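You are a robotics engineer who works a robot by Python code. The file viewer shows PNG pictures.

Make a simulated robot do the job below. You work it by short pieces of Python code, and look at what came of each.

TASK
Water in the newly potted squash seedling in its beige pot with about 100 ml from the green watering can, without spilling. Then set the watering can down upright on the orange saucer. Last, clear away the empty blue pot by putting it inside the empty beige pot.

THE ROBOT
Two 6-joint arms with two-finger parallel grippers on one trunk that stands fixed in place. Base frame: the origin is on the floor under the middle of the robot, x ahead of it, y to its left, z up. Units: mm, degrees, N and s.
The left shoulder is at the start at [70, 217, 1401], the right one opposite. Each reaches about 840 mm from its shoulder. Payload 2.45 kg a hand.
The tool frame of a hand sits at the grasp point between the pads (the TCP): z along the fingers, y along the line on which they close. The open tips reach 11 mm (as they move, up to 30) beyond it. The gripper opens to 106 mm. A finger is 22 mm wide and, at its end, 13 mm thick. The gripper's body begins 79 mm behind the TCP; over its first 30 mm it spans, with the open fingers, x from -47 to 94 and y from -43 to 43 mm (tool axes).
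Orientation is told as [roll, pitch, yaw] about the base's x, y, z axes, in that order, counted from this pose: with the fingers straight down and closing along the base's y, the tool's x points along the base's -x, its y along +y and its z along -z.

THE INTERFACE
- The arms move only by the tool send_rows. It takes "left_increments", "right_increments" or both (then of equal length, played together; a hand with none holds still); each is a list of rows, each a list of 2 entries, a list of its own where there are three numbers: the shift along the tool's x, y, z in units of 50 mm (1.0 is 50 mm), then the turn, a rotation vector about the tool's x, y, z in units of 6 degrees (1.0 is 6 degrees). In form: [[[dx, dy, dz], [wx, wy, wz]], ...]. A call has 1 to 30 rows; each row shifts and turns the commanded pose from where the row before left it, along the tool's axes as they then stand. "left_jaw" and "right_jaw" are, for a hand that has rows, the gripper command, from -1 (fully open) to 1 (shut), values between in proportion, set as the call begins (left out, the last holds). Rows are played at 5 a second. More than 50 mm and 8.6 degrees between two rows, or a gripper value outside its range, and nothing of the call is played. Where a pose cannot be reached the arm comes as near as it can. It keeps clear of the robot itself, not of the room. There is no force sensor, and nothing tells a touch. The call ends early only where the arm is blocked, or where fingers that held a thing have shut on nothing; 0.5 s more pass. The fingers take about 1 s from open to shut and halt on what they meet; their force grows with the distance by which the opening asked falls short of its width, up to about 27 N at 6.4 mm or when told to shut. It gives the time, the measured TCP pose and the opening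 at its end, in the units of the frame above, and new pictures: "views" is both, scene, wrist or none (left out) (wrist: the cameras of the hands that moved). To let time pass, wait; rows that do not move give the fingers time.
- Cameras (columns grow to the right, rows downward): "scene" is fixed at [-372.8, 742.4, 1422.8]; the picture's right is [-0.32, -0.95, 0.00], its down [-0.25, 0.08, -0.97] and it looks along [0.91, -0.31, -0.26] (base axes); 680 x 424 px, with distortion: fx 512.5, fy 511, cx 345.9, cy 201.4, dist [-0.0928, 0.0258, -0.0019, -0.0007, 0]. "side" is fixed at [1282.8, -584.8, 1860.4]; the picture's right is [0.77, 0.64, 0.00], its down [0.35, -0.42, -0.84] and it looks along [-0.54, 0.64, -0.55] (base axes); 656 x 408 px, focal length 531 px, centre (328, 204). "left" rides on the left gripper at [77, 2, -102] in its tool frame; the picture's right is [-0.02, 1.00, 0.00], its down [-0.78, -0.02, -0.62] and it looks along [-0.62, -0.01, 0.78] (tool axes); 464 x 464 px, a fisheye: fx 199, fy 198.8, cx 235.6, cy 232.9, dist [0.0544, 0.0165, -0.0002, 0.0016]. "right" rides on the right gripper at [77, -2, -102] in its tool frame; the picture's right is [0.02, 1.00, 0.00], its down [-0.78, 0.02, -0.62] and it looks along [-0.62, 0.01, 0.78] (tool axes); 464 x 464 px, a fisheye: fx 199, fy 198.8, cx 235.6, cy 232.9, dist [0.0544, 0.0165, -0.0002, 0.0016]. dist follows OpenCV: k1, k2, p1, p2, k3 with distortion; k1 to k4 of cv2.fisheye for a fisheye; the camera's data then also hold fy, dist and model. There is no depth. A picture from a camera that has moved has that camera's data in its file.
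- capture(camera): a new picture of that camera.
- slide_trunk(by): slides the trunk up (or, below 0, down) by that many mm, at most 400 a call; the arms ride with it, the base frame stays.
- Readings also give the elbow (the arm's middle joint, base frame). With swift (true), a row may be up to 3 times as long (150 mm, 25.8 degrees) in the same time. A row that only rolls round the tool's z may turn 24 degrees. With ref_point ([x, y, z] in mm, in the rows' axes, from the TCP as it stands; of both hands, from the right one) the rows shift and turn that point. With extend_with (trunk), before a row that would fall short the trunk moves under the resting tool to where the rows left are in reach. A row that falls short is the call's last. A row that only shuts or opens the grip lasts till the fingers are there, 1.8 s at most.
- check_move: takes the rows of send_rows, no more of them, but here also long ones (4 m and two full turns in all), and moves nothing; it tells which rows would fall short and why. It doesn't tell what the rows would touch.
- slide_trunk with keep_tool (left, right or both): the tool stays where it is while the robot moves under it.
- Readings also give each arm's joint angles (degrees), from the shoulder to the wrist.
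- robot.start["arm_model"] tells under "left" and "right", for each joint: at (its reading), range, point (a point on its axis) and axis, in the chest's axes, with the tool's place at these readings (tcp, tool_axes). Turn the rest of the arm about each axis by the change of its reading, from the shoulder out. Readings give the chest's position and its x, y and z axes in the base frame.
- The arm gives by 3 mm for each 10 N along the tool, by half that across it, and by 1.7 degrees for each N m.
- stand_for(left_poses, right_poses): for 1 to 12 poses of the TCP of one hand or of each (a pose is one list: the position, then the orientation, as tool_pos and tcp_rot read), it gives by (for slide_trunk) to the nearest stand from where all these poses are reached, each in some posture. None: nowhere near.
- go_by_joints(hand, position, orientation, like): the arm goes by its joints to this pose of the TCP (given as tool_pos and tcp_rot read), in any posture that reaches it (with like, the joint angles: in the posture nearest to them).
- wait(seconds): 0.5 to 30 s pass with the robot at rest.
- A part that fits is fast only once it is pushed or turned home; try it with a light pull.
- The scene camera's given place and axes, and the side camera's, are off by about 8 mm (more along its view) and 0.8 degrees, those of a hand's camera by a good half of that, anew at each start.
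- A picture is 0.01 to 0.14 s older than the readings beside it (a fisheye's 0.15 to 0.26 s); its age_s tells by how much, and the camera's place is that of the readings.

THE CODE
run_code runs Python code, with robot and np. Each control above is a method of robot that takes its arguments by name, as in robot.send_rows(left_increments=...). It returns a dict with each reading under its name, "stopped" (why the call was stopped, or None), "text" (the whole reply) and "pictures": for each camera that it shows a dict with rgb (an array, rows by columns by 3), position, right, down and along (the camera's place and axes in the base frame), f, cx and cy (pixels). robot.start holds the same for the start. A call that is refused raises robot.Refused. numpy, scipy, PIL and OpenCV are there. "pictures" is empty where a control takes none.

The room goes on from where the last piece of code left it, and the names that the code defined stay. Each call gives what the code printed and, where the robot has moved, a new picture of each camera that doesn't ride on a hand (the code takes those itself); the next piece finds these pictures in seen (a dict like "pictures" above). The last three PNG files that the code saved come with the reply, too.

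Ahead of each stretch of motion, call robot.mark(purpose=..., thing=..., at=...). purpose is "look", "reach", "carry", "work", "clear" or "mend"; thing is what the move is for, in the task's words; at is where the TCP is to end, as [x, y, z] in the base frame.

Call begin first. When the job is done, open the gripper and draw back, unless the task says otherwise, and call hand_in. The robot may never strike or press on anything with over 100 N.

Request:
begin()

```text
The code runs in /workdir/runs/start0.
clock: 0.0
left_tool_pos: [363.6, 483.2, 1456.2]
left_tcp_rot: [0.1, 0.1, 0.1]
left_opening: 105.9
left_joint angles: [15.4, 125.4, 0.0, 90.4, 125.3, -105.2, 0.3]
left_elbow: [53.0, 459.9, 1574.1]
right_tool_pos: [640.8, -216.2, 1152.5]
right_tcp_rot: [-0.1, 0.1, -0.2]
right_opening: 106.1
right_joint angles: [56.1, 0.1, 0.0, 59.4, 0.1, -115.4, 0.1]
right_elbow: [331.5, -218.0, 1261.7]
trunk travel left (down, up): [-873.0, 67.0]
chest position: [5.3, 2.5, 1400.0]
chest axes: [[1.0, 0.0, -0.0029], [0.0, 1.0, -0.0012], [0.0029, 0.0012, 1.0]]
at 0 s; pictures: scene, side
```

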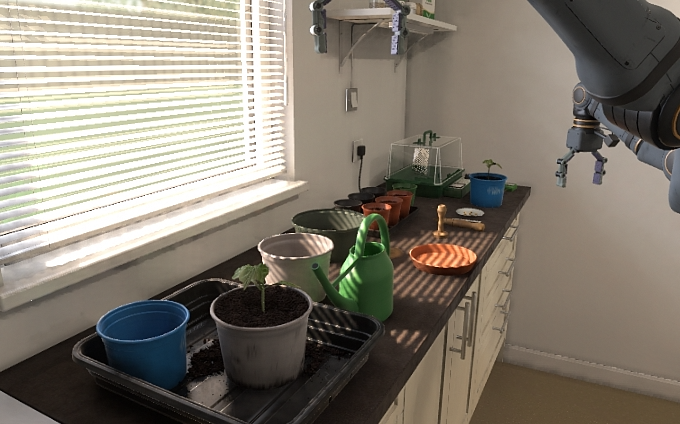

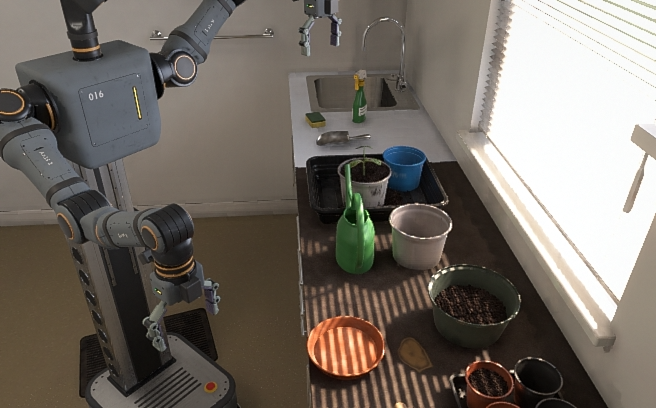

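```python
import numpy as np, cv2, json
from PIL import Image
print(robot.start.keys())
print(robot.start['arm_model'])
P={}
for c in ['scene','side','left','right']:
    r=robot.capture(camera=c)
    p=r['pictures'][c]; P[c]=p
    print(c,{k:v for k,v in p.items() if k!='rgb'})
def save(p,name,box=None,s=2):
    im=Image.fromarray(p['rgb'] if isinstance(p,dict) else p)
    if box: im=im.crop(box)
    im=im.resize((int(im.width*s),int(im.height*s)),Image.LANCZOS); im.save(name)
save(P['left'],'l.png');save(P['right'],'r.png')
print(robot.start['text'])
```

```text
dict_keys(['stopped', 'text', 'clock', 'left_tool_pos', 'left_tcp_rot', 'left_opening', 'left_joint angles', 'left_elbow', 'right_tool_pos', 'right_tcp_rot', 'right_opening', 'right_joint angles', 'right_elbow', 'trunk travel left (down, up)', 'chest position', 'chest axes', 'pictures', 'arm_model'])
{'left': {'at': [15.36, 125.39, 0.0, 90.35, 125.29, -105.15, 0.31], 'range': [[-66.0, 170.0], [-23.0, 147.0], [0.0, 0.0], [2.0, 144.0], [-164.0, 164.0], [-115.0, 55.0], [-172.0, 172.0]], 'point': [[65.9, 146.0, 0.8], [65.9, 215.0, 0.9], [52.0, 287.7, 50.8], [48.2, 457.4, 175.2], [143.3, 481.0, 219.0], [354.8, 479.8, 276.9], [354.9, 480.0, 221.9]], 'axis': [[0.0, -1.0, -0.0012], [0.9635, -0.0003, 0.2677], [0.0, 0.0, 0.0], [0.2183, 0.58, -0.7848], [-0.9644, 0.0053, -0.2643], [-0.0044, -1.0, -0.0041], [-0.003, -0.0041, 1.0]], 'slides': [False, False, False, False, False, False, False], 'tcp': [355.4, 480.7, 59.9], 'tool_axes': [[-1.0, -0.001, -0.003], [-0.001, 1.0, 0.0041], [0.003, 0.0041, -1.0]]}, 'right': {'at': [56.05, 0.07, 0.0, 59.43, 0.09, -115.37, 0.05], 'range': [[-66.0, 170.0], [-23.0, 147.0], [0.0, 0.0], [2.0, 144.0], [-164.0, 164.0], [-115.0, 55.0], [-172.0, 172.0]], 'point': [[65.9, -149.3, 0.5], [65.9, -218.3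, 0.4], [140.1, -218.4, -49.3], [329.7, -218.5, -140.5], [435.5, -218.6, -122.5], [633.1, -218.9, -27.6], [633.4, -218.8, -82.6]], 'axis': [[0.0, -1.0, -0.0012], [-0.556, 0.001, -0.8312], [0.0, 0.0, 0.0], [-0.001, -1.0, -0.0005], [0.9014, -0.0011, 0.4329], [-0.0003, -1.0, -0.002], [0.0049, 0.002, -1.0]], 'slides': [False, False, False, False, False, False, False], 'tcp': [634.2, -218.4, -244.6], 'tool_axes': [[-1.0, 0.0012, -0.0048], [0.0012, 1.0, 0.002], [0.0049, 0.002, -1.0]]}}
scene {'position': array([-372.8,  742.4, 1422.8]), 'right': array([-0.3233, -0.9463,  0.    ]), 'down': array([-0.2476,  0.0846, -0.9652]), 'along': array([ 0.9133, -0.3121, -0.2616]), 'f': 512.5, 'cx': 345.9, 'cy': 201.4, 'fy': 511.0, 'dist': array([-0.0928,  0.0258, -0.0019, -0.0007,  0.    ]), 'model': 'radial', 'age_s': 0.044}
side {'position': array([1282.8, -584.8, 1860.4]), 'right': array([0.7656, 0.6433, 0.    ]), 'down': array([ 0.3523, -0.4192, -0.8367]), 'along': array([-0.5383,  0.6406, -0.5476]), 'f': 530.9, 'cx': 328.0, 'cy': 204.0, 'age_s': 0.033}
left {'position': array([ 286.8,  486.7, 1558.8]), 'right': array([0.0189, 0.9998, 0.0019]), 'down': array([ 0.7846, -0.0161,  0.6198]), 'along': array([ 0.6197, -0.0102, -0.7847]), 'f': 199.0, 'cx': 235.6, 'cy': 232.9, 'fy': 198.8, 'dist': array([ 0.0544,  0.0165, -0.0002,  0.0016]), 'model': 'fisheye', 'age_s': 0.185}
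right {'position': array([ 564.7, -217. , 1254.1]), 'right': array([-0.0189,  0.9998,  0.0012]), 'down': array([0.7836, 0.014 , 0.6211]), 'along': array([ 0.621 ,  0.0128, -0.7838]), 'f': 199.0, 'cx': 235.6, 'cy': 232.9, 'fy': 198.8, 'dist': array([ 0.0544,  0.0165, -0.0002,  0.0016]), 'model': 'fisheye', 'age_s': 0.206}
clock: 0.0
left_tool_pos: [363.6, 483.2, 1456.2]
left_tcp_rot: [0.1, 0.1, 0.1]
left_opening: 105.9
left_joint angles: [15.4, 125.4, 0.0, 90.4, 125.3, -105.2, 0.3]
left_elbow: [53.0, 459.9, 1574.1]
right_tool_pos: [640.8, -216.2, 1152.5]
right_tcp_rot: [-0.1, 0.1, -0.2]
right_opening: 106.1
right_joint angles: [56.1, 0.1, 0.0, 59.4, 0.1, -115.4, 0.1]
right_elbow: [331.5, -218.0, 1261.7]
trunk travel left (down, up): [-873.0, 67.0]
chest position: [5.3, 2.5, 1400.0]
chest axes: [[1.0, 0.0, -0.0029], [0.0, 1.0, -0.0012], [0.0029, 0.0012, 1.0]]
at 0 s; pictures: l.png, r.png
```

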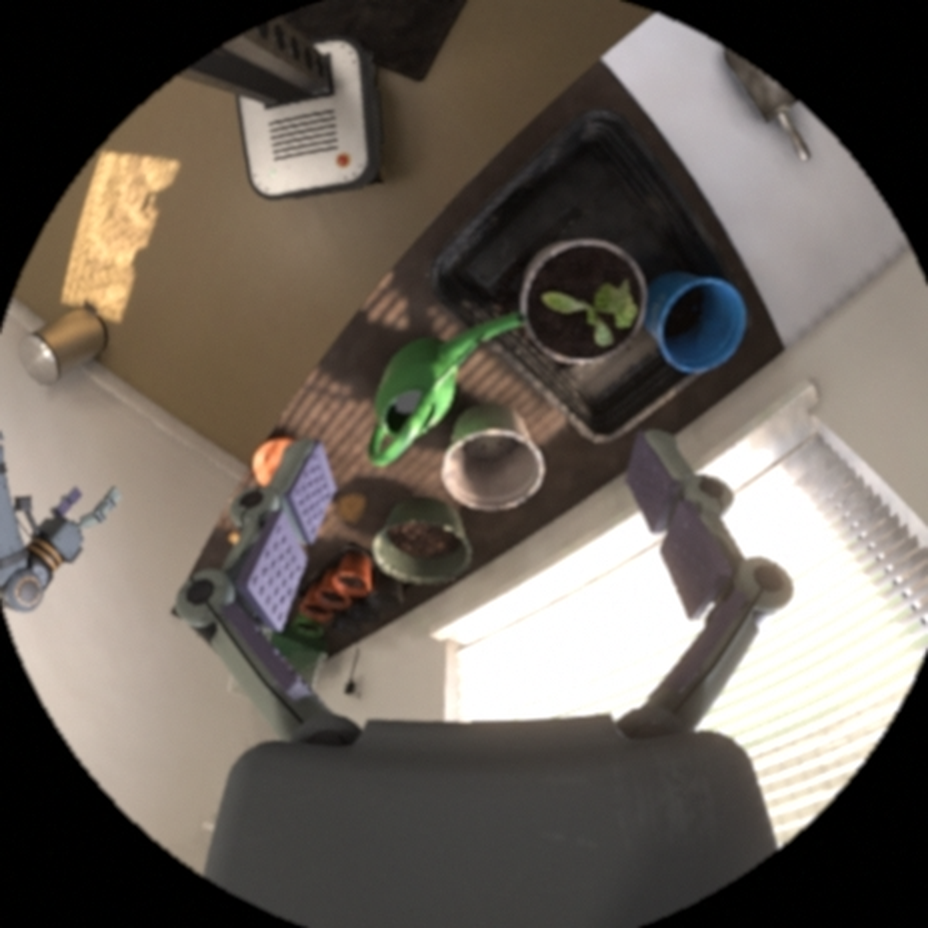

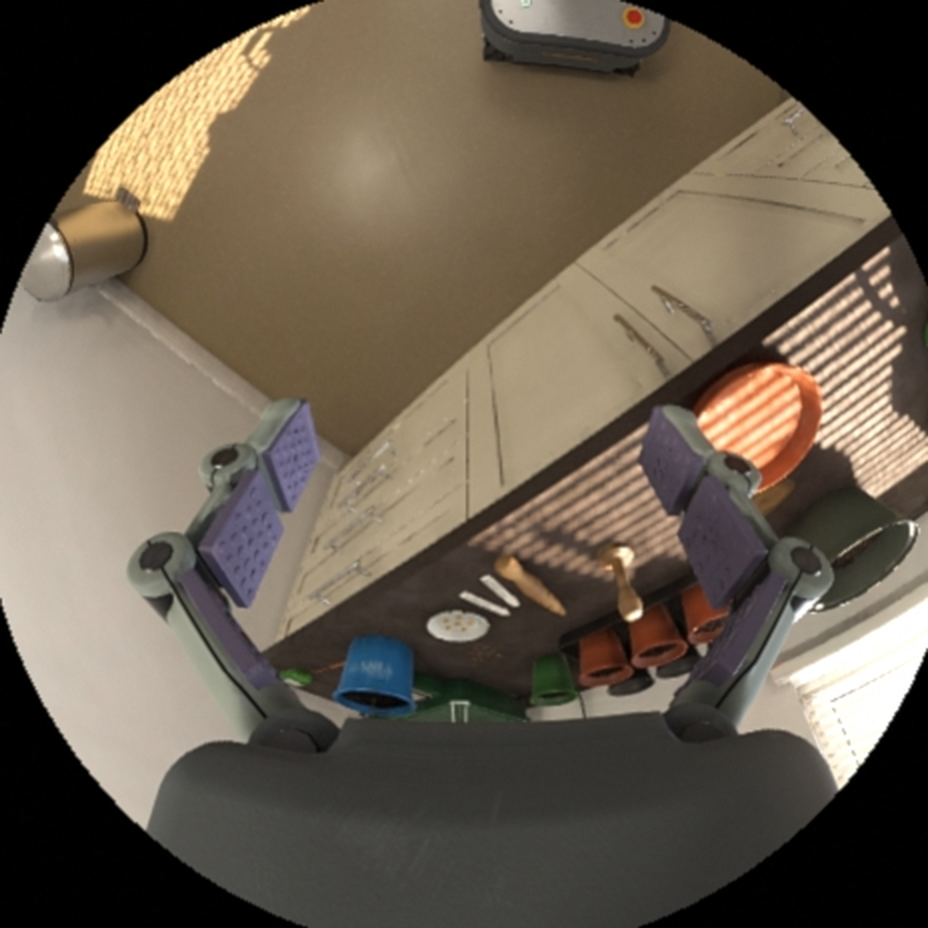

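```python
def avg(c,n=8):
    ims=[]
    for i in range(n):
        p=robot.capture(camera=c)['pictures'][c]; ims.append(p['rgb'].astype(float))
    print(c,np.std(ims,axis=0).mean())
    p=dict(p); p['rgb']=np.clip(np.mean(ims,axis=0)+.5,0,255).astype(np.uint8); return p
for c in P: P[c]=avg(c,6)
from PIL import ImageDraw
def zoom(p,name,box,s=6,pts=None,lines=None,gamma=1.0,grid=10):
    a=(255*(p['rgb']/255.)**gamma).astype(np.uint8)
    im=Image.fromarray(a).crop(box); im=im.resize((im.width*s,im.height*s),Image.BICUBIC)
    d=ImageDraw.Draw(im)
    T=lambda u,v:((u-box[0]+.5)*s,(v-box[1]+.5)*s)
    for u in range((box[0]//grid+1)*grid,box[2],grid):
        x,_=T(u,0); d.line([x,0,x,6],fill='yellow'); d.text((x-8,7),str(u),fill='yellow')
    for v in range((box[1]//grid+1)*grid,box[3],grid):
        _,y=T(0,v); d.line([0,y,6,y],fill='yellow'); d.text((8,y-5),str(v),fill='yellow')
    if pts is not None:
        for u,v in pts:
            x,y=T(u,v); d.ellipse([x-2,y-2,x+2,y+2],fill='red')
    if lines is not None:
        for L in lines:
            d.line([T(u,v) for u,v in L],fill='magenta')
    im.save(name)
zoom(P['scene'],'a.png',(290,200,420,335),7,gamma=.7)
zoom(P['side'],'b.png',(300,135,460,285),6,gamma=.7)
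zoom(P['left'],'c.png',(170,130,290,260),7,gamma=.7)
```

```text
scene 0.6518288125372418
side 0.6589327592355826
left 3.7134811574832134
right 3.733802099728107
at 0 s; pictures: a.png, b.png, c.png
```

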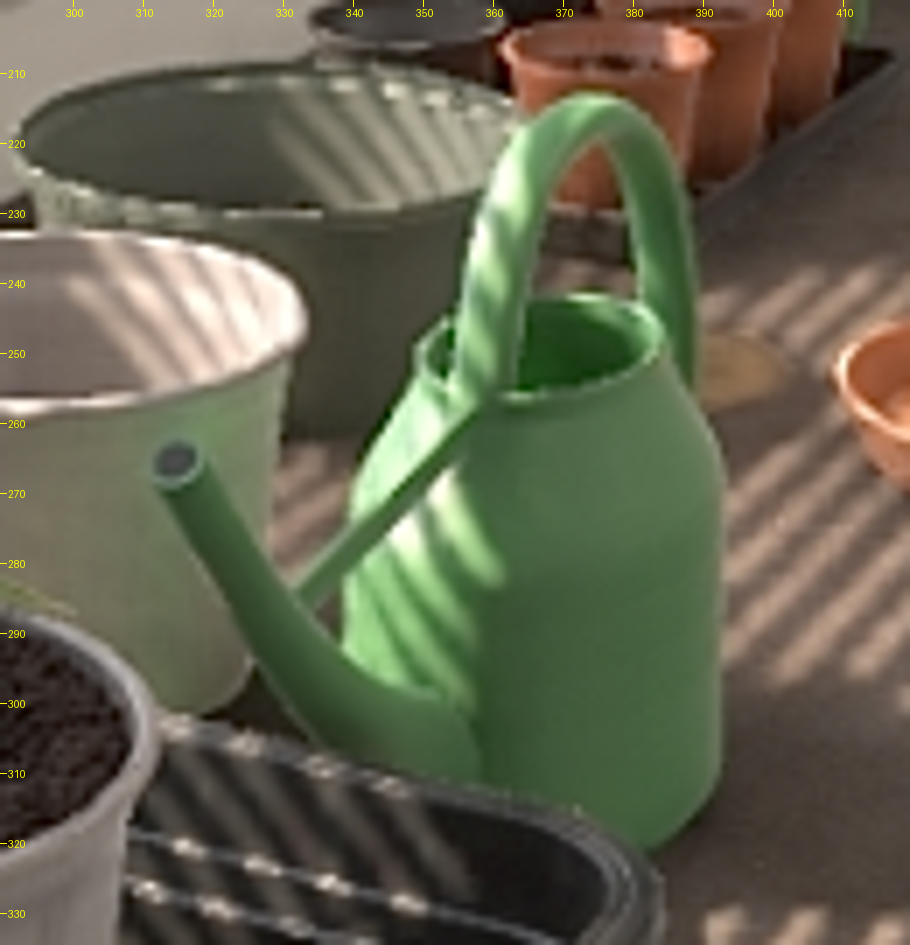

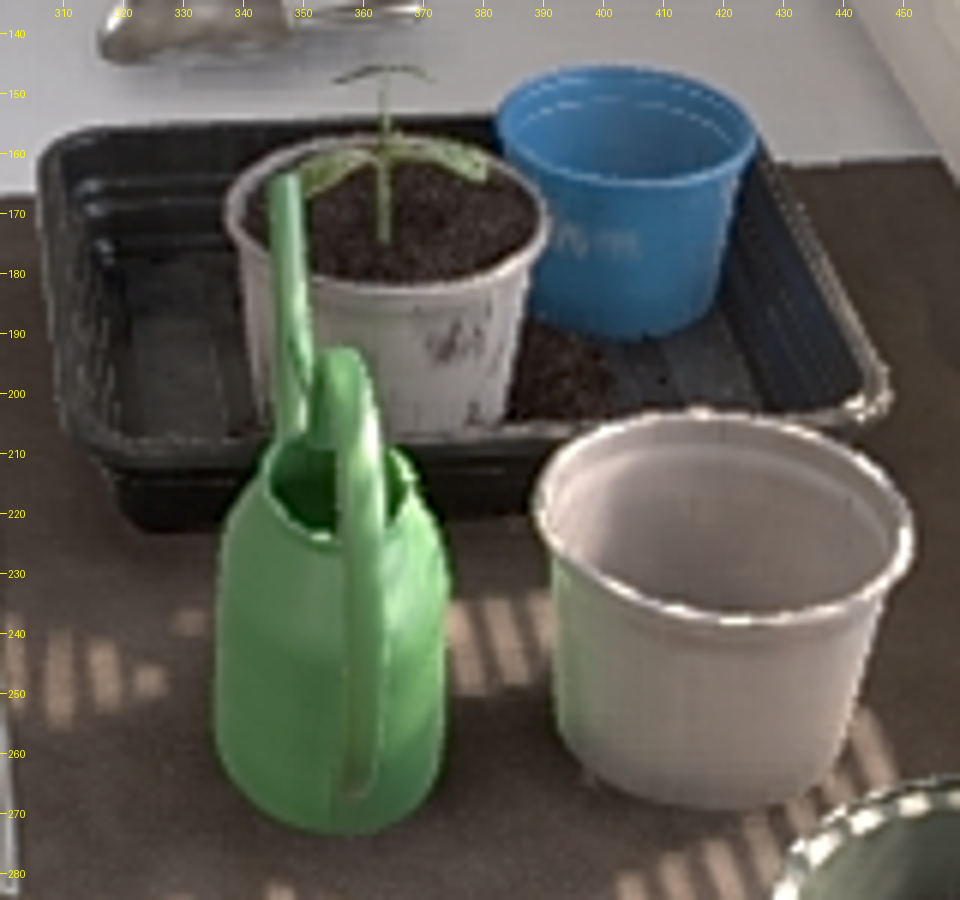

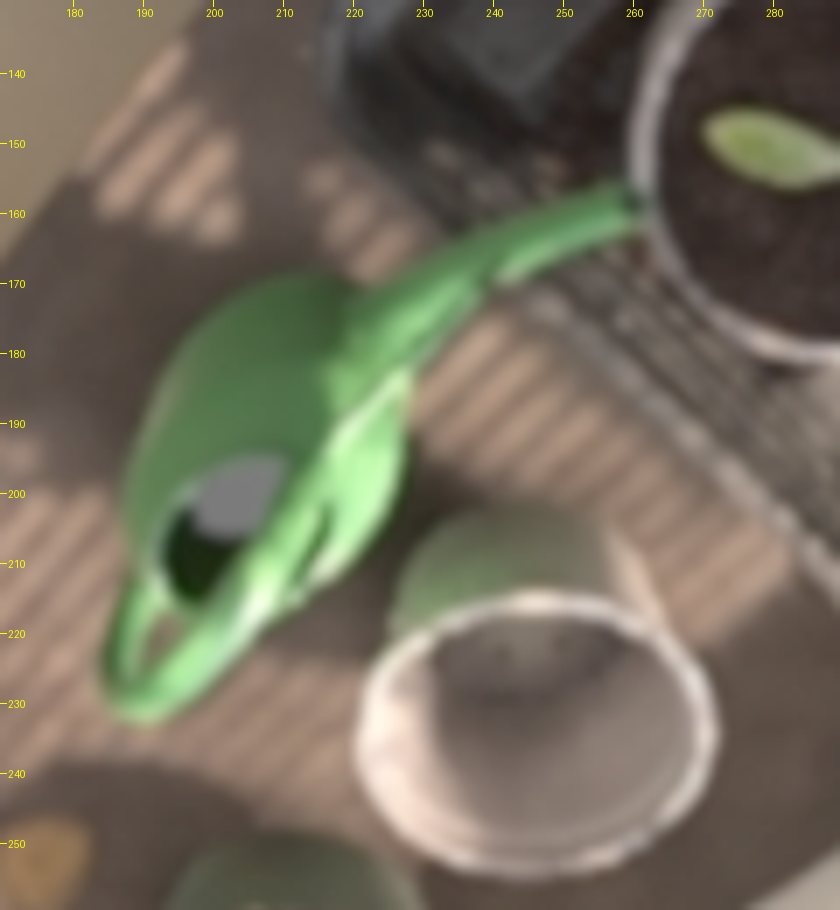

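```python
from scipy.optimize import least_squares
from scipy.spatial.transform import Rotation as Rot
def Rm(p): return np.array([p['right'],p['down'],p['along']],float)
def proj(p,X):
    X=np.atleast_2d(np.array(X,float)); c=(X-p['position'])@Rm(p).T
    m=p.get('model'); fx=p['f']; fy=p.get('fy',fx)
    if m=='fisheye':
        r=np.hypot(c[:,0],c[:,1]); th=np.arctan2(r,c[:,2]); k=p['dist']
        td=th*(1+k[0]*th**2+k[1]*th**4+k[2]*th**6+k[3]*th**8)
        x=td*c[:,0]/np.maximum(r,1e-9); y=td*c[:,1]/np.maximum(r,1e-9)
    else:
        x=c[:,0]/c[:,2]; y=c[:,1]/c[:,2]
        if m=='radial':
            k1,k2,p1,p2,k3=p['dist']; r2=x*x+y*y; g=1+k1*r2+k2*r2**2+k3*r2**3
            x,y=x*g+2*p1*x*y+p2*(r2+2*x*x), y*g+p1*(r2+2*y*y)+2*p2*x*y
    return np.c_[fx*x+p['cx'],fy*y+p['cy']]
def ray(p,uv):
    uv=np.atleast_2d(np.array(uv,float)); fx=p['f']; fy=p.get('fy',fx)
    K=np.array([[fx,0,p['cx']],[0,fy,p['cy']],[0,0,1]]); m=p.get('model')
    if m=='fisheye':
        x=(uv[:,0]-p['cx'])/fx;y=(uv[:,1]-p['cy'])/fy;td=np.hypot(x,y);th=td.copy();k=p['dist']
        for i in range(30): th=th-(th*(1+k[0]*th**2+k[1]*th**4+k[2]*th**6+k[3]*th**8)-td)/(1+3*k[0]*th**2+5*k[1]*th**4+7*k[2]*th**6+9*k[3]*th**8)
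        c=np.c_[np.sin(th)*x/td,np.sin(th)*y/td,np.cos(th)]
    else:
        n=cv2.undistortPoints(uv.reshape(-1,1,2),K,np.array(p['dist']) if m else None).reshape(-1,2)
        c=np.c_[n,np.ones(len(n))]
    d=c@Rm(p); return d/np.linalg.norm(d,axis=1,keepdims=True)
def onz(p,uv,z):
    d=ray(p,uv); t=(z-p['position'][2])/d[:,2]; return p['position']+d*t[:,None]
def tri(obs):
    A=np.zeros((3,3));b=np.zeros(3)
    for p,uv in obs:
        d=ray(p,uv)[0];M=np.eye(3)-np.outer(d,d);A+=M;b+=M@p['position']
    X=np.linalg.solve(A,b)
    return X.round(1),[ (proj(p,X)[0]-uv).round(1).tolist() for p,uv in obs]
np.set_printoptions(suppress=True,precision=2,linewidth=150)
S,D,L,R_=P['scene'],P['side'],P['left'],P['right']
print('tip',tri([(S,(314.5,265.4)),(D,(347,164)),(L,(260,158.5))]))
print('mouth',tri([(S,(366.5,249)),(D,(356,215)),(L,(204.5,205))]))
print('handle top',tri([(S,(375,215)),(D,(358,197)),(L,(197,226))]))
print('empty beige',tri([(S,(295.5,245)),(D,(420,220.5)),(L,(246,234.5))]))
zoom(S,'a.png',(85,220,345,400),4,gamma=.7)
zoom(L,'b.png',(250,105,385,200),7,gamma=.7)
zoom(D,'c.png',(290,250,530,400),4,gamma=.7)
```

```text
tip (array([ 425.3,  533.4, 1085.9]), [[-3.6, -0.5], [1.8, -0.7], [-4.2, -2.6]])
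mouth (array([ 577. ,  379.8, 1044.7]), [[-3.5, -0.8], [1.5, -0.2], [-3.3, -2.0]])
handle top (array([ 595.5,  361. , 1117.1]), [[-6.5, -2.7], [1.6, 0.6], [-5.3, -3.8]])
empty beige (array([ 707.6,  503.1, 1023.1]), [[-3.5, -0.7], [2.0, -1.3], [-3.6, -2.2]])
at 0 s; pictures: a.png, b.png, c.png
```

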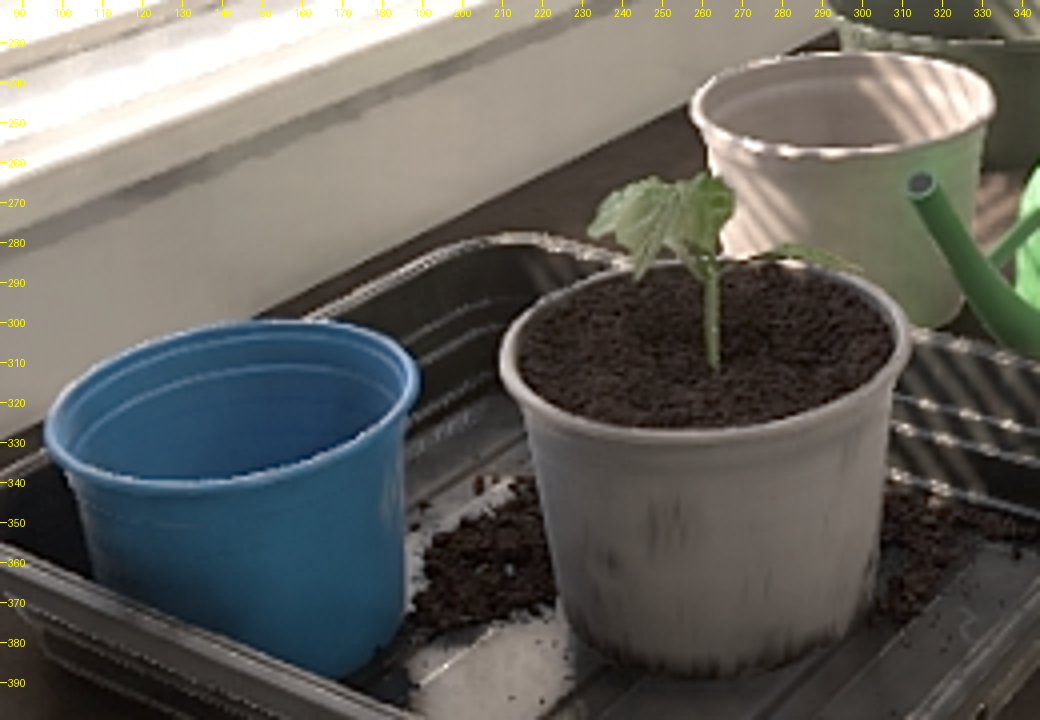

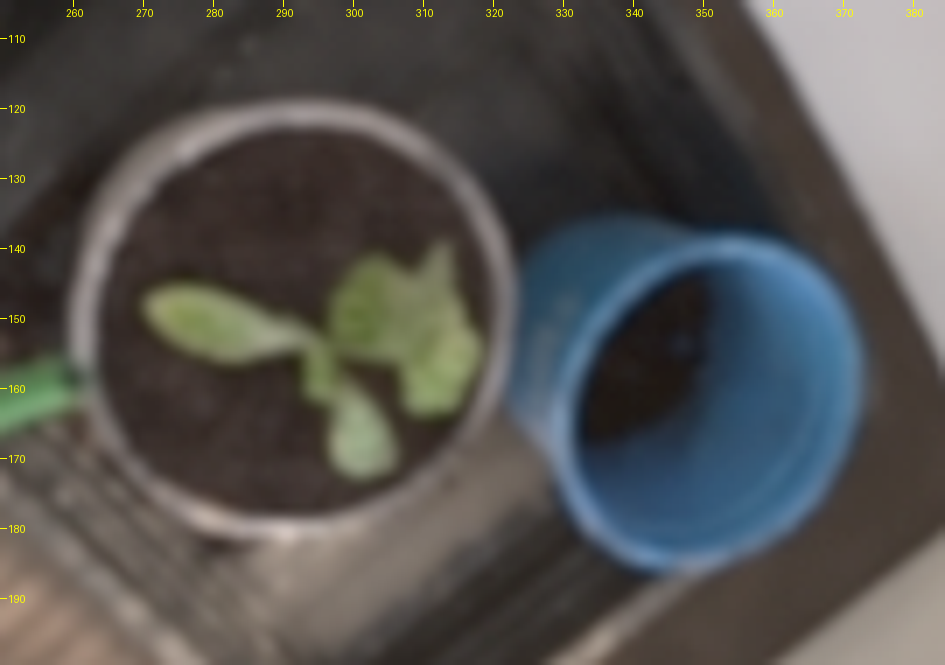

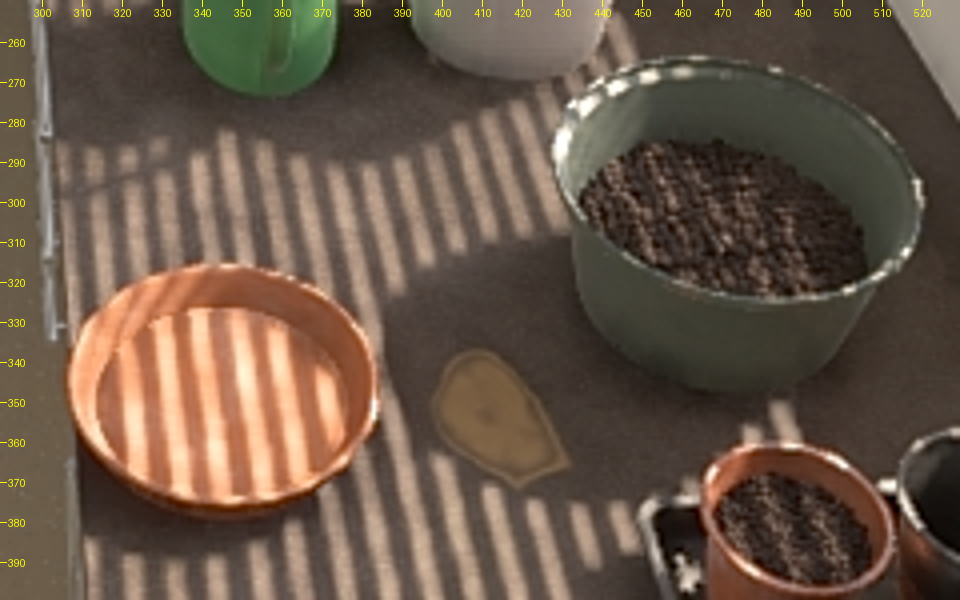

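```python
R0=np.diag([-1.,1,-1])
def rpy2R(r): return Rot.from_euler('xyz',r,degrees=True).as_matrix()@R0
def R2rpy(R): return Rot.from_matrix(R@R0.T).as_euler('xyz',degrees=True)
st=robot.start
def pose(r,h): return np.array(r[h+'_tool_pos'],float),rpy2R(r[h+'_tcp_rot'])
def fing(r,h):
    p,R=pose(r,h); o=r[h+'_opening']/2; out=[]
    for s in(-1,1):
        out.append(np.array([[-11,s*o,11],[11,s*o,11],[11,s*(o+13),11],[-11,s*(o+13),11],[-11,s*o,11]])@R.T+p)
    return out
def montage(names,out):
    ims=[Image.open(n) for n in names]; W=sum(i.width for i in ims);H=max(i.height for i in ims)
    m=Image.new('RGB',(W,H));x=0
    for i in ims: m.paste(i,(x,0));x+=i.width
    m.save(out)
zoom(S,'t1.png',(295,0,420,70),7,lines=[proj(S,f) for f in fing(st,'left')],gamma=.7)
zoom(S,'t2.png',(545,130,620,200),7,lines=[proj(S,f) for f in fing(st,'right')],gamma=.7)
zoom(D,'t3.png',(285,0,355,70),8,lines=[proj(D,f) for f in fing(st,'left')],gamma=.7)
zoom(D,'t4.png',(135,270,235,360),8,lines=[proj(D,f) for f in fing(st,'right')],gamma=.7)
zoom(L,'t5.png',(90,200,410,330),4,lines=[proj(L,f) for f in fing(st,'left')],gamma=.7,grid=20)
montage(['t1.png','t2.png'],'a.png');montage(['t3.png','t4.png'],'b.png');montage(['t5.png'],'c.png')
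```

```text
at 0 s; pictures: a.png, b.png, c.png
```

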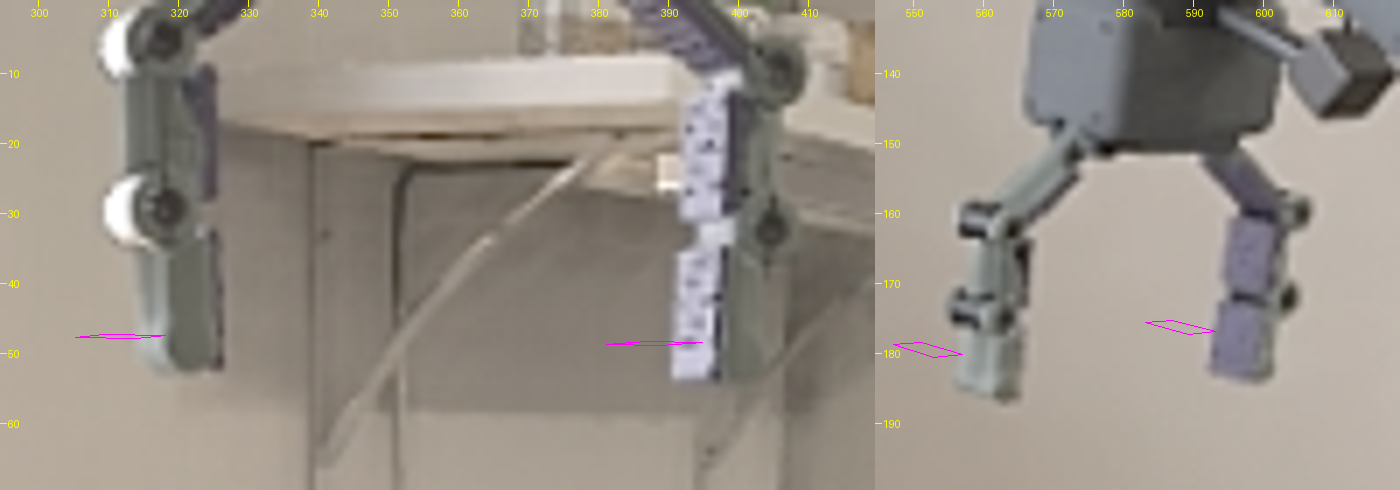

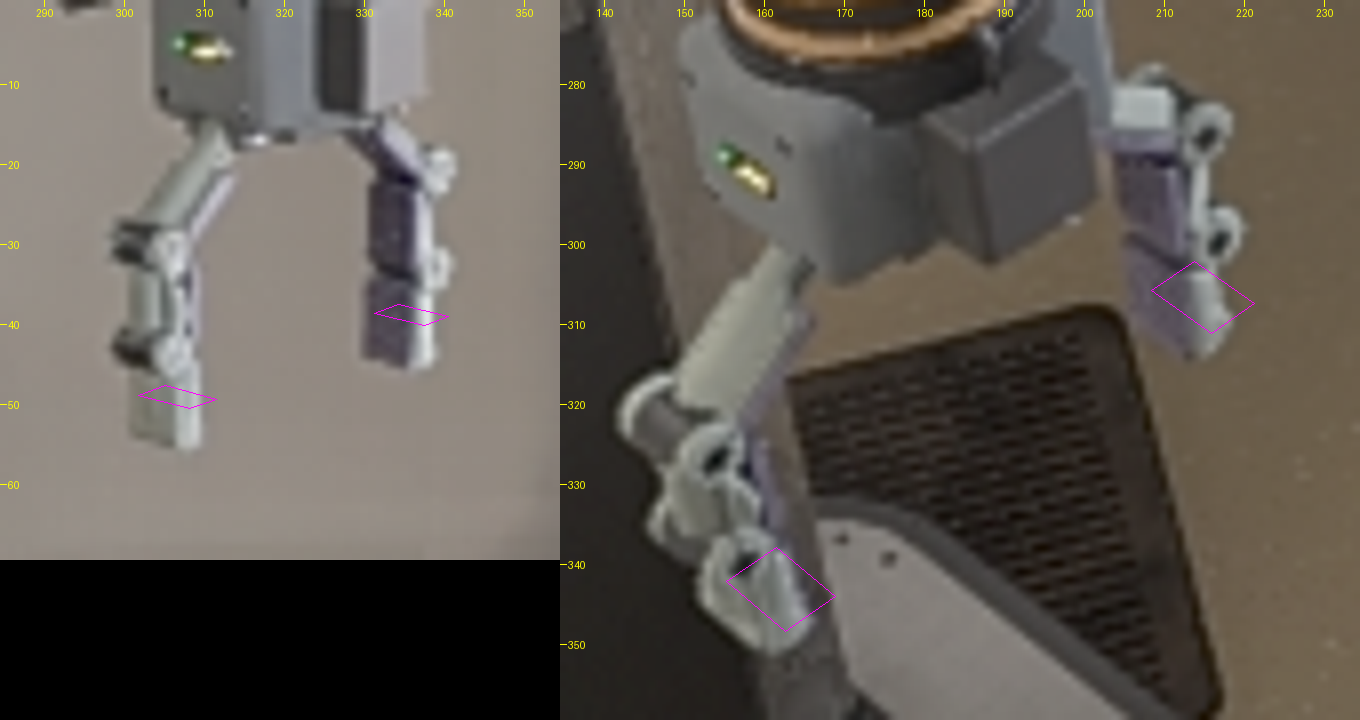

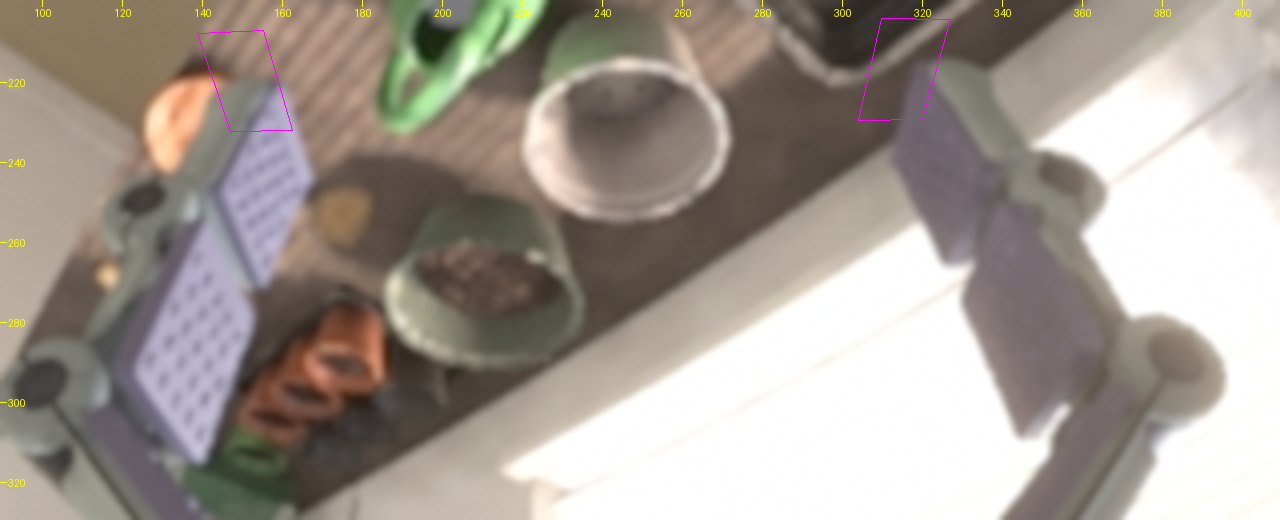

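```python
zoom(R_,'a.png',(80,170,464,330),4,lines=[proj(R_,f) for f in fing(st,'right')],gamma=.7,grid=20)
zoom(S,'b.png',(380,150,540,290),6,gamma=.7)
zoom(L,'c.png',(130,0,410,240),4,gamma=.6,grid=20)
```

```text
at 0 s; pictures: a.png, b.png, c.png
```

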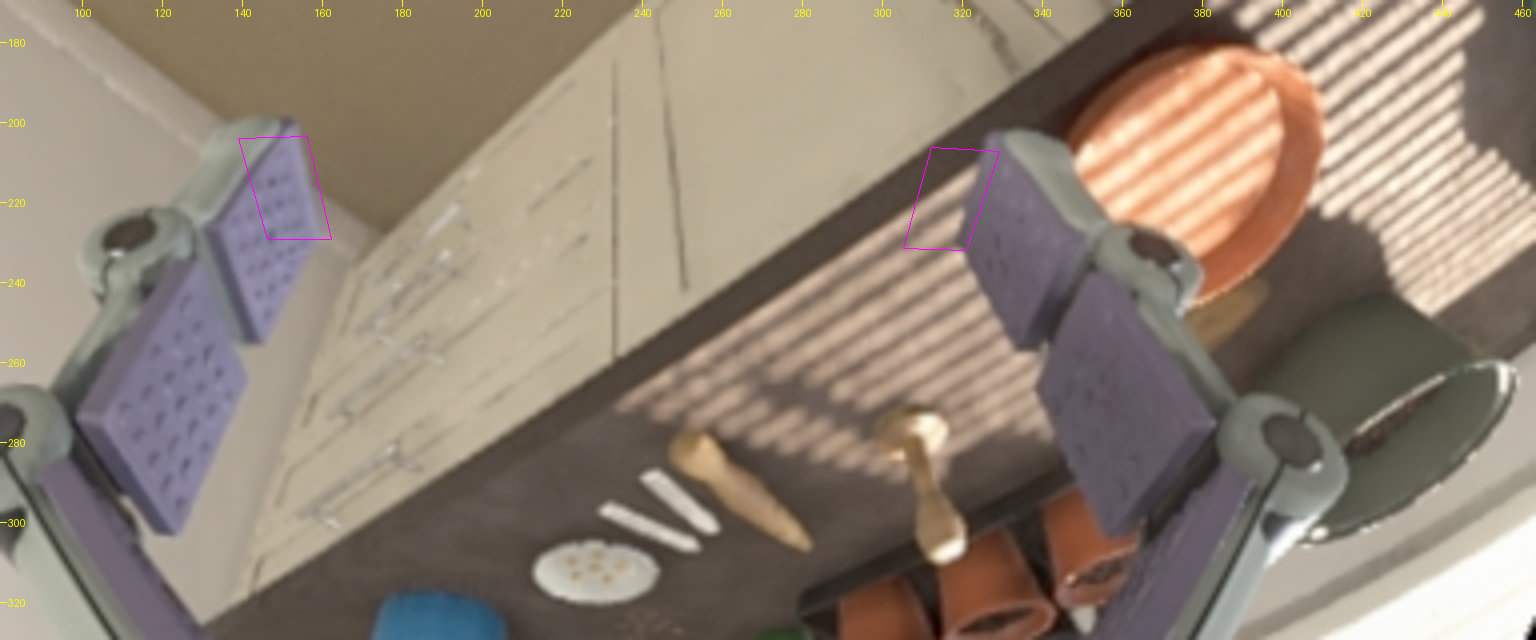

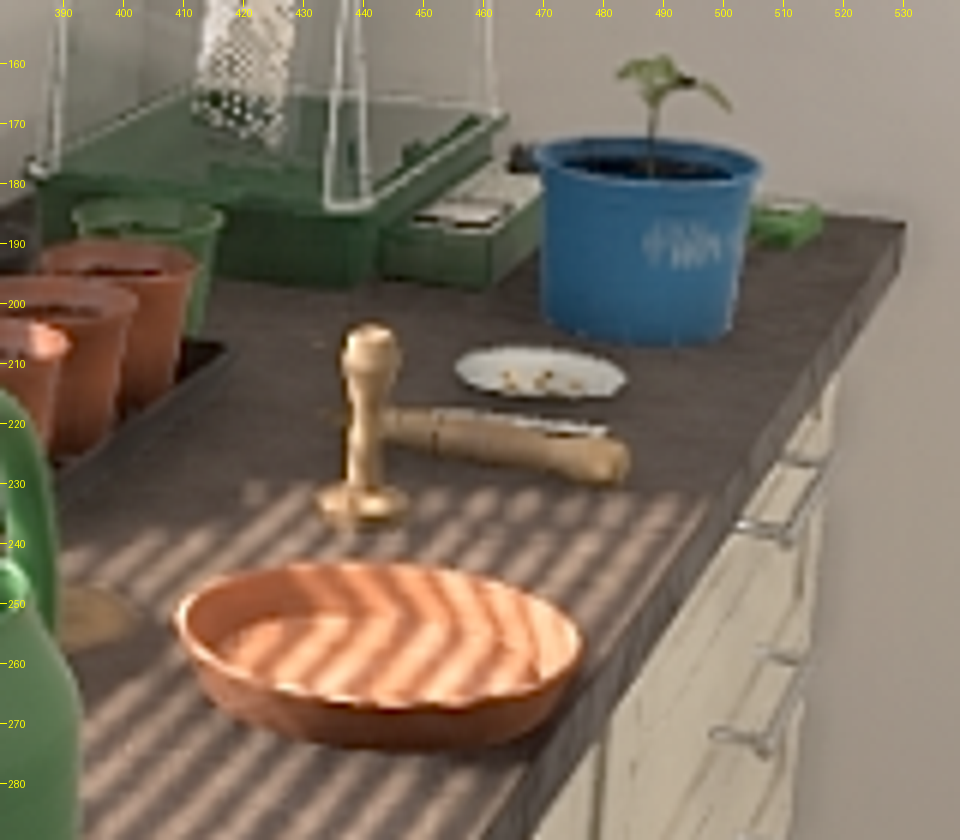

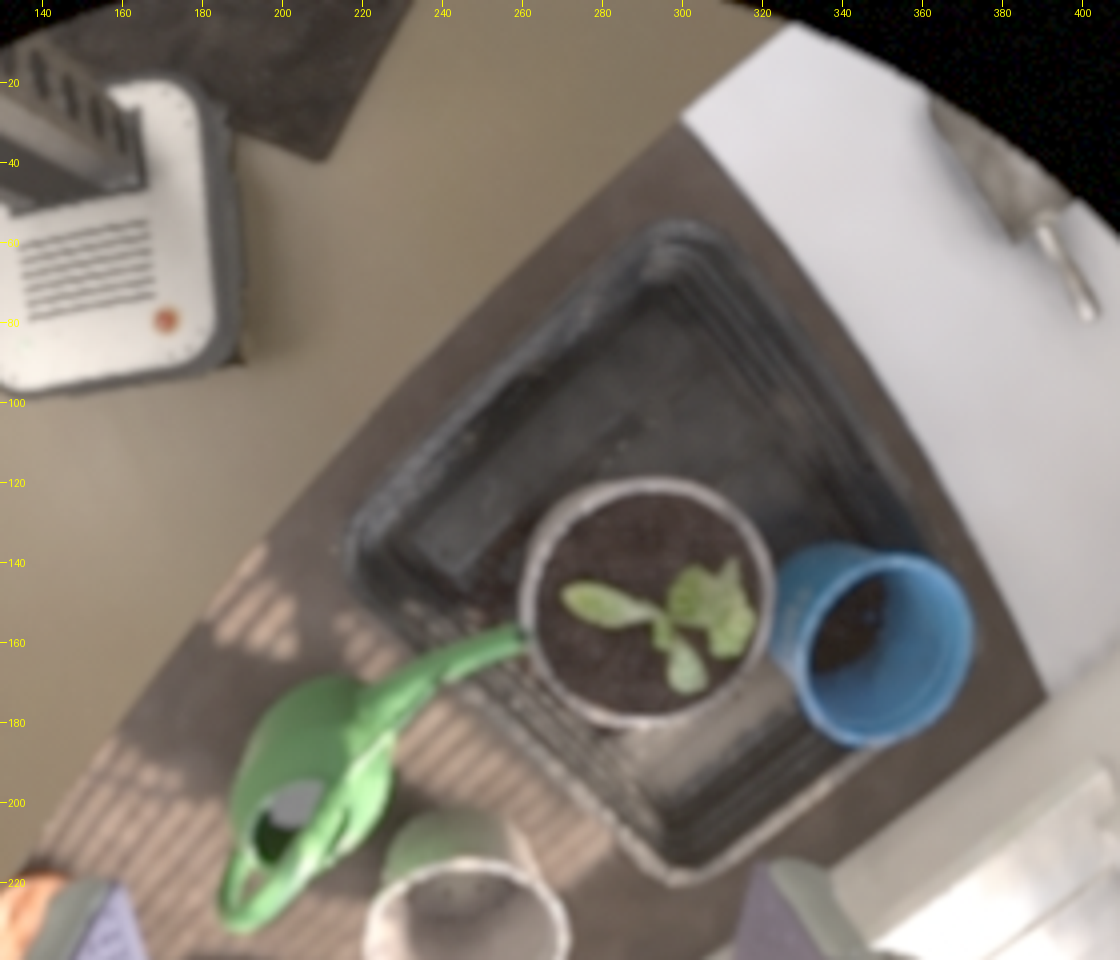

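```python
def Z(o,s,pts): return np.array(pts,float).reshape(-1,2)/s+np.array(o)-.5
rims={
'seed':{'scene':Z((85,220),4,[(508,362),(530,402),(600,428),(690,436),(780,426),(860,398),(903,350),(890,308),(840,275),(620,270),(560,292),(520,326)]),
 'side':Z((300,135),6,[(231,214),(255,255),(320,282),(400,290),(480,277),(530,246),(543,210),(520,176),(450,143),(350,138),(290,153),(248,180)]),
 'left':Z((250,105),7,[(88,330),(110,230),(185,152),(300,115),(400,138),(475,205),(505,300),(485,400),(410,485),(290,528),(200,510),(120,440)])},
'blue':{'scene':Z((85,220),4,[(50,432),(75,465),(130,482),(200,484),(280,472),(360,440),(410,395),(412,370),(385,340),(330,325),(270,324),(200,332),(130,356),(75,392)]),
 'side':Z((300,135),6,[(501,122),(520,155),(570,177),(640,185),(710,174),(750,140),(735,102),(680,75),(610,68),(545,80),(512,100)]),
 'left':Z((250,105),7,[(562,420),(585,340),(650,272),(740,243),(815,275),(853,365),(835,450),(770,528),(680,563),(620,548),(575,490)])},
'empty':{'scene':Z((85,220),4,[(696,106),(715,135),(780,150),(850,152),(930,143),(980,122),(990,100),(960,72),(900,57),(840,55),(770,63),(715,83)]),
 'side':Z((300,135),6,[(540,510),(570,565),(640,603),(735,620),(830,605),(890,568),(907,530),(880,472),(800,427),(700,413),(615,428),(560,465)]),
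 'left':Z((170,130),7,[(362,740),(380,675),(445,622),(535,601),(630,622),(695,680),(710,740),(680,810),(610,856),(520,870),(440,850),(380,800)])},
'bowl':{'scene':Z((290,200),7,[(18,150),(40,178),(130,203),(290,213),(400,208),(500,105),(400,74),(290,65),(170,75),(60,108)]),
 'side':Z((290,250),4,[(557,155),(575,105),(630,72),(700,60),(790,75),(870,120),(918,185),(905,255),(845,291),(760,297),(660,272),(585,220)]),
 'left':Z((90,200),4,[(388,290),(405,330),(450,357),(500,364),(555,350),(580,310),(555,265),(480,240),(420,252)]),
 'right':Z((80,170),4,[(1512,378),(1490,365),(1430,381),(1370,420),(1490,425),(1430,487),(1370,526),(1320,541)])},
'saucer':{'scene':Z((380,150),6,[(177,615),(200,655),(280,690),(400,705),(500,699),(565,673),(581,640),(545,600),(460,572),(350,563),(250,572),(200,590)]),
 'side':Z((290,250),4,[(70,380),(90,322),(150,278),(225,265),(300,283),(360,330),(378,395),(350,460),(290,495),(220,504),(140,480),(85,430)]),
 'right':Z((80,170),4,[(1072,145),(1110,92),(1165,56),(1220,48),(1280,62),(1314,100),(1320,160),(1295,225),(1250,275),(1205,300)])},
'mouth':{'scene':Z((290,200),7,[(420,357),(440,385),(520,399),(600,386),(650,360),(660,330),(630,303),(570,296),(530,299),(445,323)]),
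 'side':Z((300,135),6,[(265,482),(282,520),(322,538),(400,510),(411,478),(395,450),(280,448)])}
}
pts={
'tip':{'scene':(314.6,265.4),'side':(347,164.3),'left':(260,158.3)},
'stem':{'scene':(263,311.5),'side':(363.4,174.7)},
'cf':{'side':(295.3,167.3),'left':(299.7,28.8)},
'cb':{'side':(456,160.6),'left':(391,173.5)},
'estop':{'side':(210.5,386),'left':(171,79.6),'right':(316.3,8.2)},
'tamp':{'scene':(441.3,205),'right':(315.5,305.5)},
'dish':{'scene':(469.6,211.3),'right':(228.5,312.3)},
}
# known tool points: (camera, hand, tool xyz, uv)
known=[]
def K(c,h,x,uv): known.append((c,h,np.array(x,float),np.array(uv,float).ravel()))
o=53
for x,uv in [((10.5,-o,10.5),(279,88)),((-10.5,-o,10.5),(314,181)),((10.5,o,10.5),(918,64)),((-10.5,o,10.5),(892,158))]: K('left','left',x,Z((90,200),4,uv))
for x,uv in [((10.5,-o,10.5),(295,121)),((-10.5,-o,10.5),(320,230)),((10.5,o,10.5),(988,133)),((-10.5,o,10.5),(960,240))]: K('right','right',x,Z((80,170),4,uv))
for x,uv in [((10.5,o,10.5),(223,369)),((10.5,-o,10.5),(717,379)),((-10.5,-o,10.5),(672,379))]: K('scene','left',x,Z((295,0),7,uv))
for x,uv in [((10.5,-o,10.5),(1263-875,382)),((-10.5,-o,10.5),(1210-875,371))]: K('scene','right',x,Z((545,130),7,uv))
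for x,uv in [((10.5,o,10.5),(362,358)),((-10.5,o,10.5),(408,370))]: K('side','left',x,Z((285,0),8,uv))
for x,uv in [((10.5,o,10.5),(1131-560,317)),((-10.5,o,10.5),(1188-560,360))]: K('side','right',x,Z((135,270),8,uv))
cams=['scene','side','left','right']
def corr(p,d):
    q=dict(p); M=Rm(p); U,_,Vt=np.linalg.svd(M); M=U@Vt
    q['position']=p['position']+d[:3]@M; M2=Rot.from_rotvec(np.radians(d[3:])).as_matrix()@M
    q['right'],q['down'],q['along']=M2; return q
th=np.linspace(0,2*np.pi,241)
def circ(c): return np.c_[c[0]+c[3]*np.cos(th),c[1]+c[3]*np.sin(th),np.full_like(th,c[2])]
def dpoly(poly,uv):
    a=poly[:-1];b=poly[1:];e=b-a;out=[]
    for q in uv:
        t=np.clip(((q-a)*e).sum(1)/np.maximum((e*e).sum(1),1e-12),0,1);v=q-a-e*t[:,None];d=np.hypot(*v.T);i=d.argmin()
        out.append(d[i]*np.sign(e[i,0]*v[i,1]-e[i,1]*v[i,0]))
    return np.array(out)
r0={'seed':[420,630,1030,85],'blue':[460,800,1010,70],'empty':[707,503,1023,85],'bowl':[920,380,1010,110],'saucer':[740,150,930,90],'mouth':[577,380,1045,35]}
x0=np.r_[np.zeros(24),np.ravel([r0[k] for k in rims]),np.ravel([tri([(P[c],uv) for c,uv in pts[k].items()])[0] for k in pts])]
def res(x):
    C={c:corr(P[c],x[6*i:6*i+6]) for i,c in enumerate(cams)};out=[]
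    for i,c in enumerate(cams): out.append(x[6*i:6*i+6]/(np.array([7,7,10,.7,.7,.7]) if i<2 else np.array([4,4,5,.4,.4,.4])))
    j=24
    for k in rims:
        for c,uv in rims[k].items(): out.append(dpoly(proj(C[c],circ(x[j:j+4])),uv)/.6)
        j+=4
    for k in pts:
        for c,uv in pts[k].items(): out.append((proj(C[c],x[j:j+3])[0]-uv)/.7)
        j+=3
    for c,h,X,uv in known:
        p,R=pose(st,h); out.append((proj(C[c],p+R@X)[0]-uv)/(1.2 if c==h else .7))
    return np.concatenate(out)
sol=least_squares(res,x0,loss='soft_l1',x_scale='jac');x=sol.x
sd=np.sqrt(np.diag(np.linalg.inv(sol.jac.T@sol.jac)))
CD={c:x[6*i:6*i+6] for i,c in enumerate(cams)};print(CD,np.sqrt(np.mean(sol.fun**2)))
C={c:corr(P[c],CD[c]) for c in cams}
j=24;RIM={};PT={}
for k in rims: RIM[k]=x[j:j+4];print(k,x[j:j+4],sd[j:j+4]);j+=4
for k in pts: PT[k]=x[j:j+3];print(k,x[j:j+3],sd[j:j+3]);j+=3
print(sol.fun[-66:])
```

```text
{'scene': array([-0.47, -7.29,  4.1 , -0.1 ,  0.74,  0.77]), 'side': array([  4.66,  -0.76, -10.04,  -0.42,  -0.09,   0.08]), 'left': array([-4.75, -8.3 ,  2.74,  0.06,  0.12, -0.54]), 'right': array([-4.07,  0.82, 14.01,  0.26, -0.19,  0.06])} 0.9424971834167694
seed [ 421.37  631.59 1035.7    82.66] [1.71 1.31 1.7  0.46]
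blue [ 448.9   823.47 1021.2    71.22] [2.12 1.9  2.06 0.46]
empty [ 707.07  508.78 1031.44   83.61] [1.7  1.5  1.62 0.51]
bowl [ 949.19  359.68 1008.34  104.18] [1.78 1.89 1.84 0.54]
saucer [776.59  91.4  935.98  89.73] [1.44 1.28 1.45 0.49]
mouth [ 576.9   384.61 1055.04   38.14] [2.24 1.49 1.39 0.94]
tip [ 423.    537.85 1095.36] [1.95 1.33 1.81]
stem [ 423.33  628.51 1020.71] [3.14 1.76 2.3 ]
cf [ 79.1  668.7  907.42] [3.72 3.25 5.1 ]
cb [ 512.41 1101.79  906.63] [3.91 7.28 6.01]
estop [148.67 112.52 254.71] [5.19 3.92 8.41]
tamp [ 990.17  -14.49 1006.54] [3.81 2.03 3.14]
dish [1167.87 -229.86  920.67] [7.5  2.96 4.17]
[-0.11  0.13 -0.34 -0.14 -0.05  0.27  0.28  0.22  0.58 -0.47 -0.19 -0.    0.09  0.11 -0.62  0.64  0.73  0.66  0.51  0.22 -0.79 -0.55  0.15 -0.08
  0.29  1.35  0.21  0.85  0.23  0.56  0.14  0.55  0.82 -1.07 -0.41 -0.87 -0.37  0.5  -0.15  0.83 -0.16 -0.53  0.12 -0.16 -0.33  0.07 -1.65  0.03
  0.53 -0.34 -1.46 -0.28 -0.2   0.05 -2.78 -0.27 -0.4  -0.52 -0.94 -0.12 -0.7  -0.2   0.43 -0.03  0.32 -0.48]
at 0 s; pictures: none, as the robot has not moved
```

```python
S,D,L,R_=[C[c] for c in cams]
c0=np.array([577,384.6,908.]);a=np.radians(135.1);U=np.array([np.cos(a),np.sin(a),0]);Nn=np.array([-U[1],U[0],0])
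def onplane(p,uv,c0=c0,U=U):
    Nn=np.array([-U[1],U[0],0]);d=ray(p,uv);t=((c0-p['position'])@Nn)/(d@Nn);X=p['position']+d*t[:,None]-c0
    return np.c_[X@U,X[:,2]]
print(onplane(S,Z((290,200),7,[(485,390),(490,320),(498,250),(515,185),(545,135),(575,115),(600,113),(630,135),(652,190),(665,250),(670,310)])))
print(onplane(S,Z((290,200),7,[(177,462),(215,530),(260,615),(310,685),(370,730),(430,750)])))
# masks
def gmask(p):
    a=p['rgb'].astype(float); return (a[...,1]-np.maximum(a[...,0],a[...,2]))/(a[...,1]+10)
for p,n,b in [(S,'t1.png',(300,205,400,330)),(D,'t2.png',(325,155,385,280)),(L,'t3.png',(175,145,270,240))]:
    g=np.clip(gmask(p)*500,0,255).astype(np.uint8); zoom({'rgb':np.dstack([g]*3)},n,b,6)
montage(['t1.png','t2.png','t3.png'],'a.png')
```

```text
[[ 40.33 146.1 ]
 [ 37.8  166.87]
 [ 33.25 186.87]
 [ 22.46 203.53]
 [  2.16 213.23]
 [-19.28 213.73]
 [-38.03 209.43]
 [-61.9  196.01]
 [-81.08 172.61]
 [-93.55 148.76]
 [-99.5  126.36]]
[[216.11 186.9 ]
 [197.63 161.87]
 [174.46 129.19]
 [146.94  97.52]
 [111.44  68.59]
 [ 73.2   45.37]]
at 0 s; pictures: t2.png, t3.png, a.png
```

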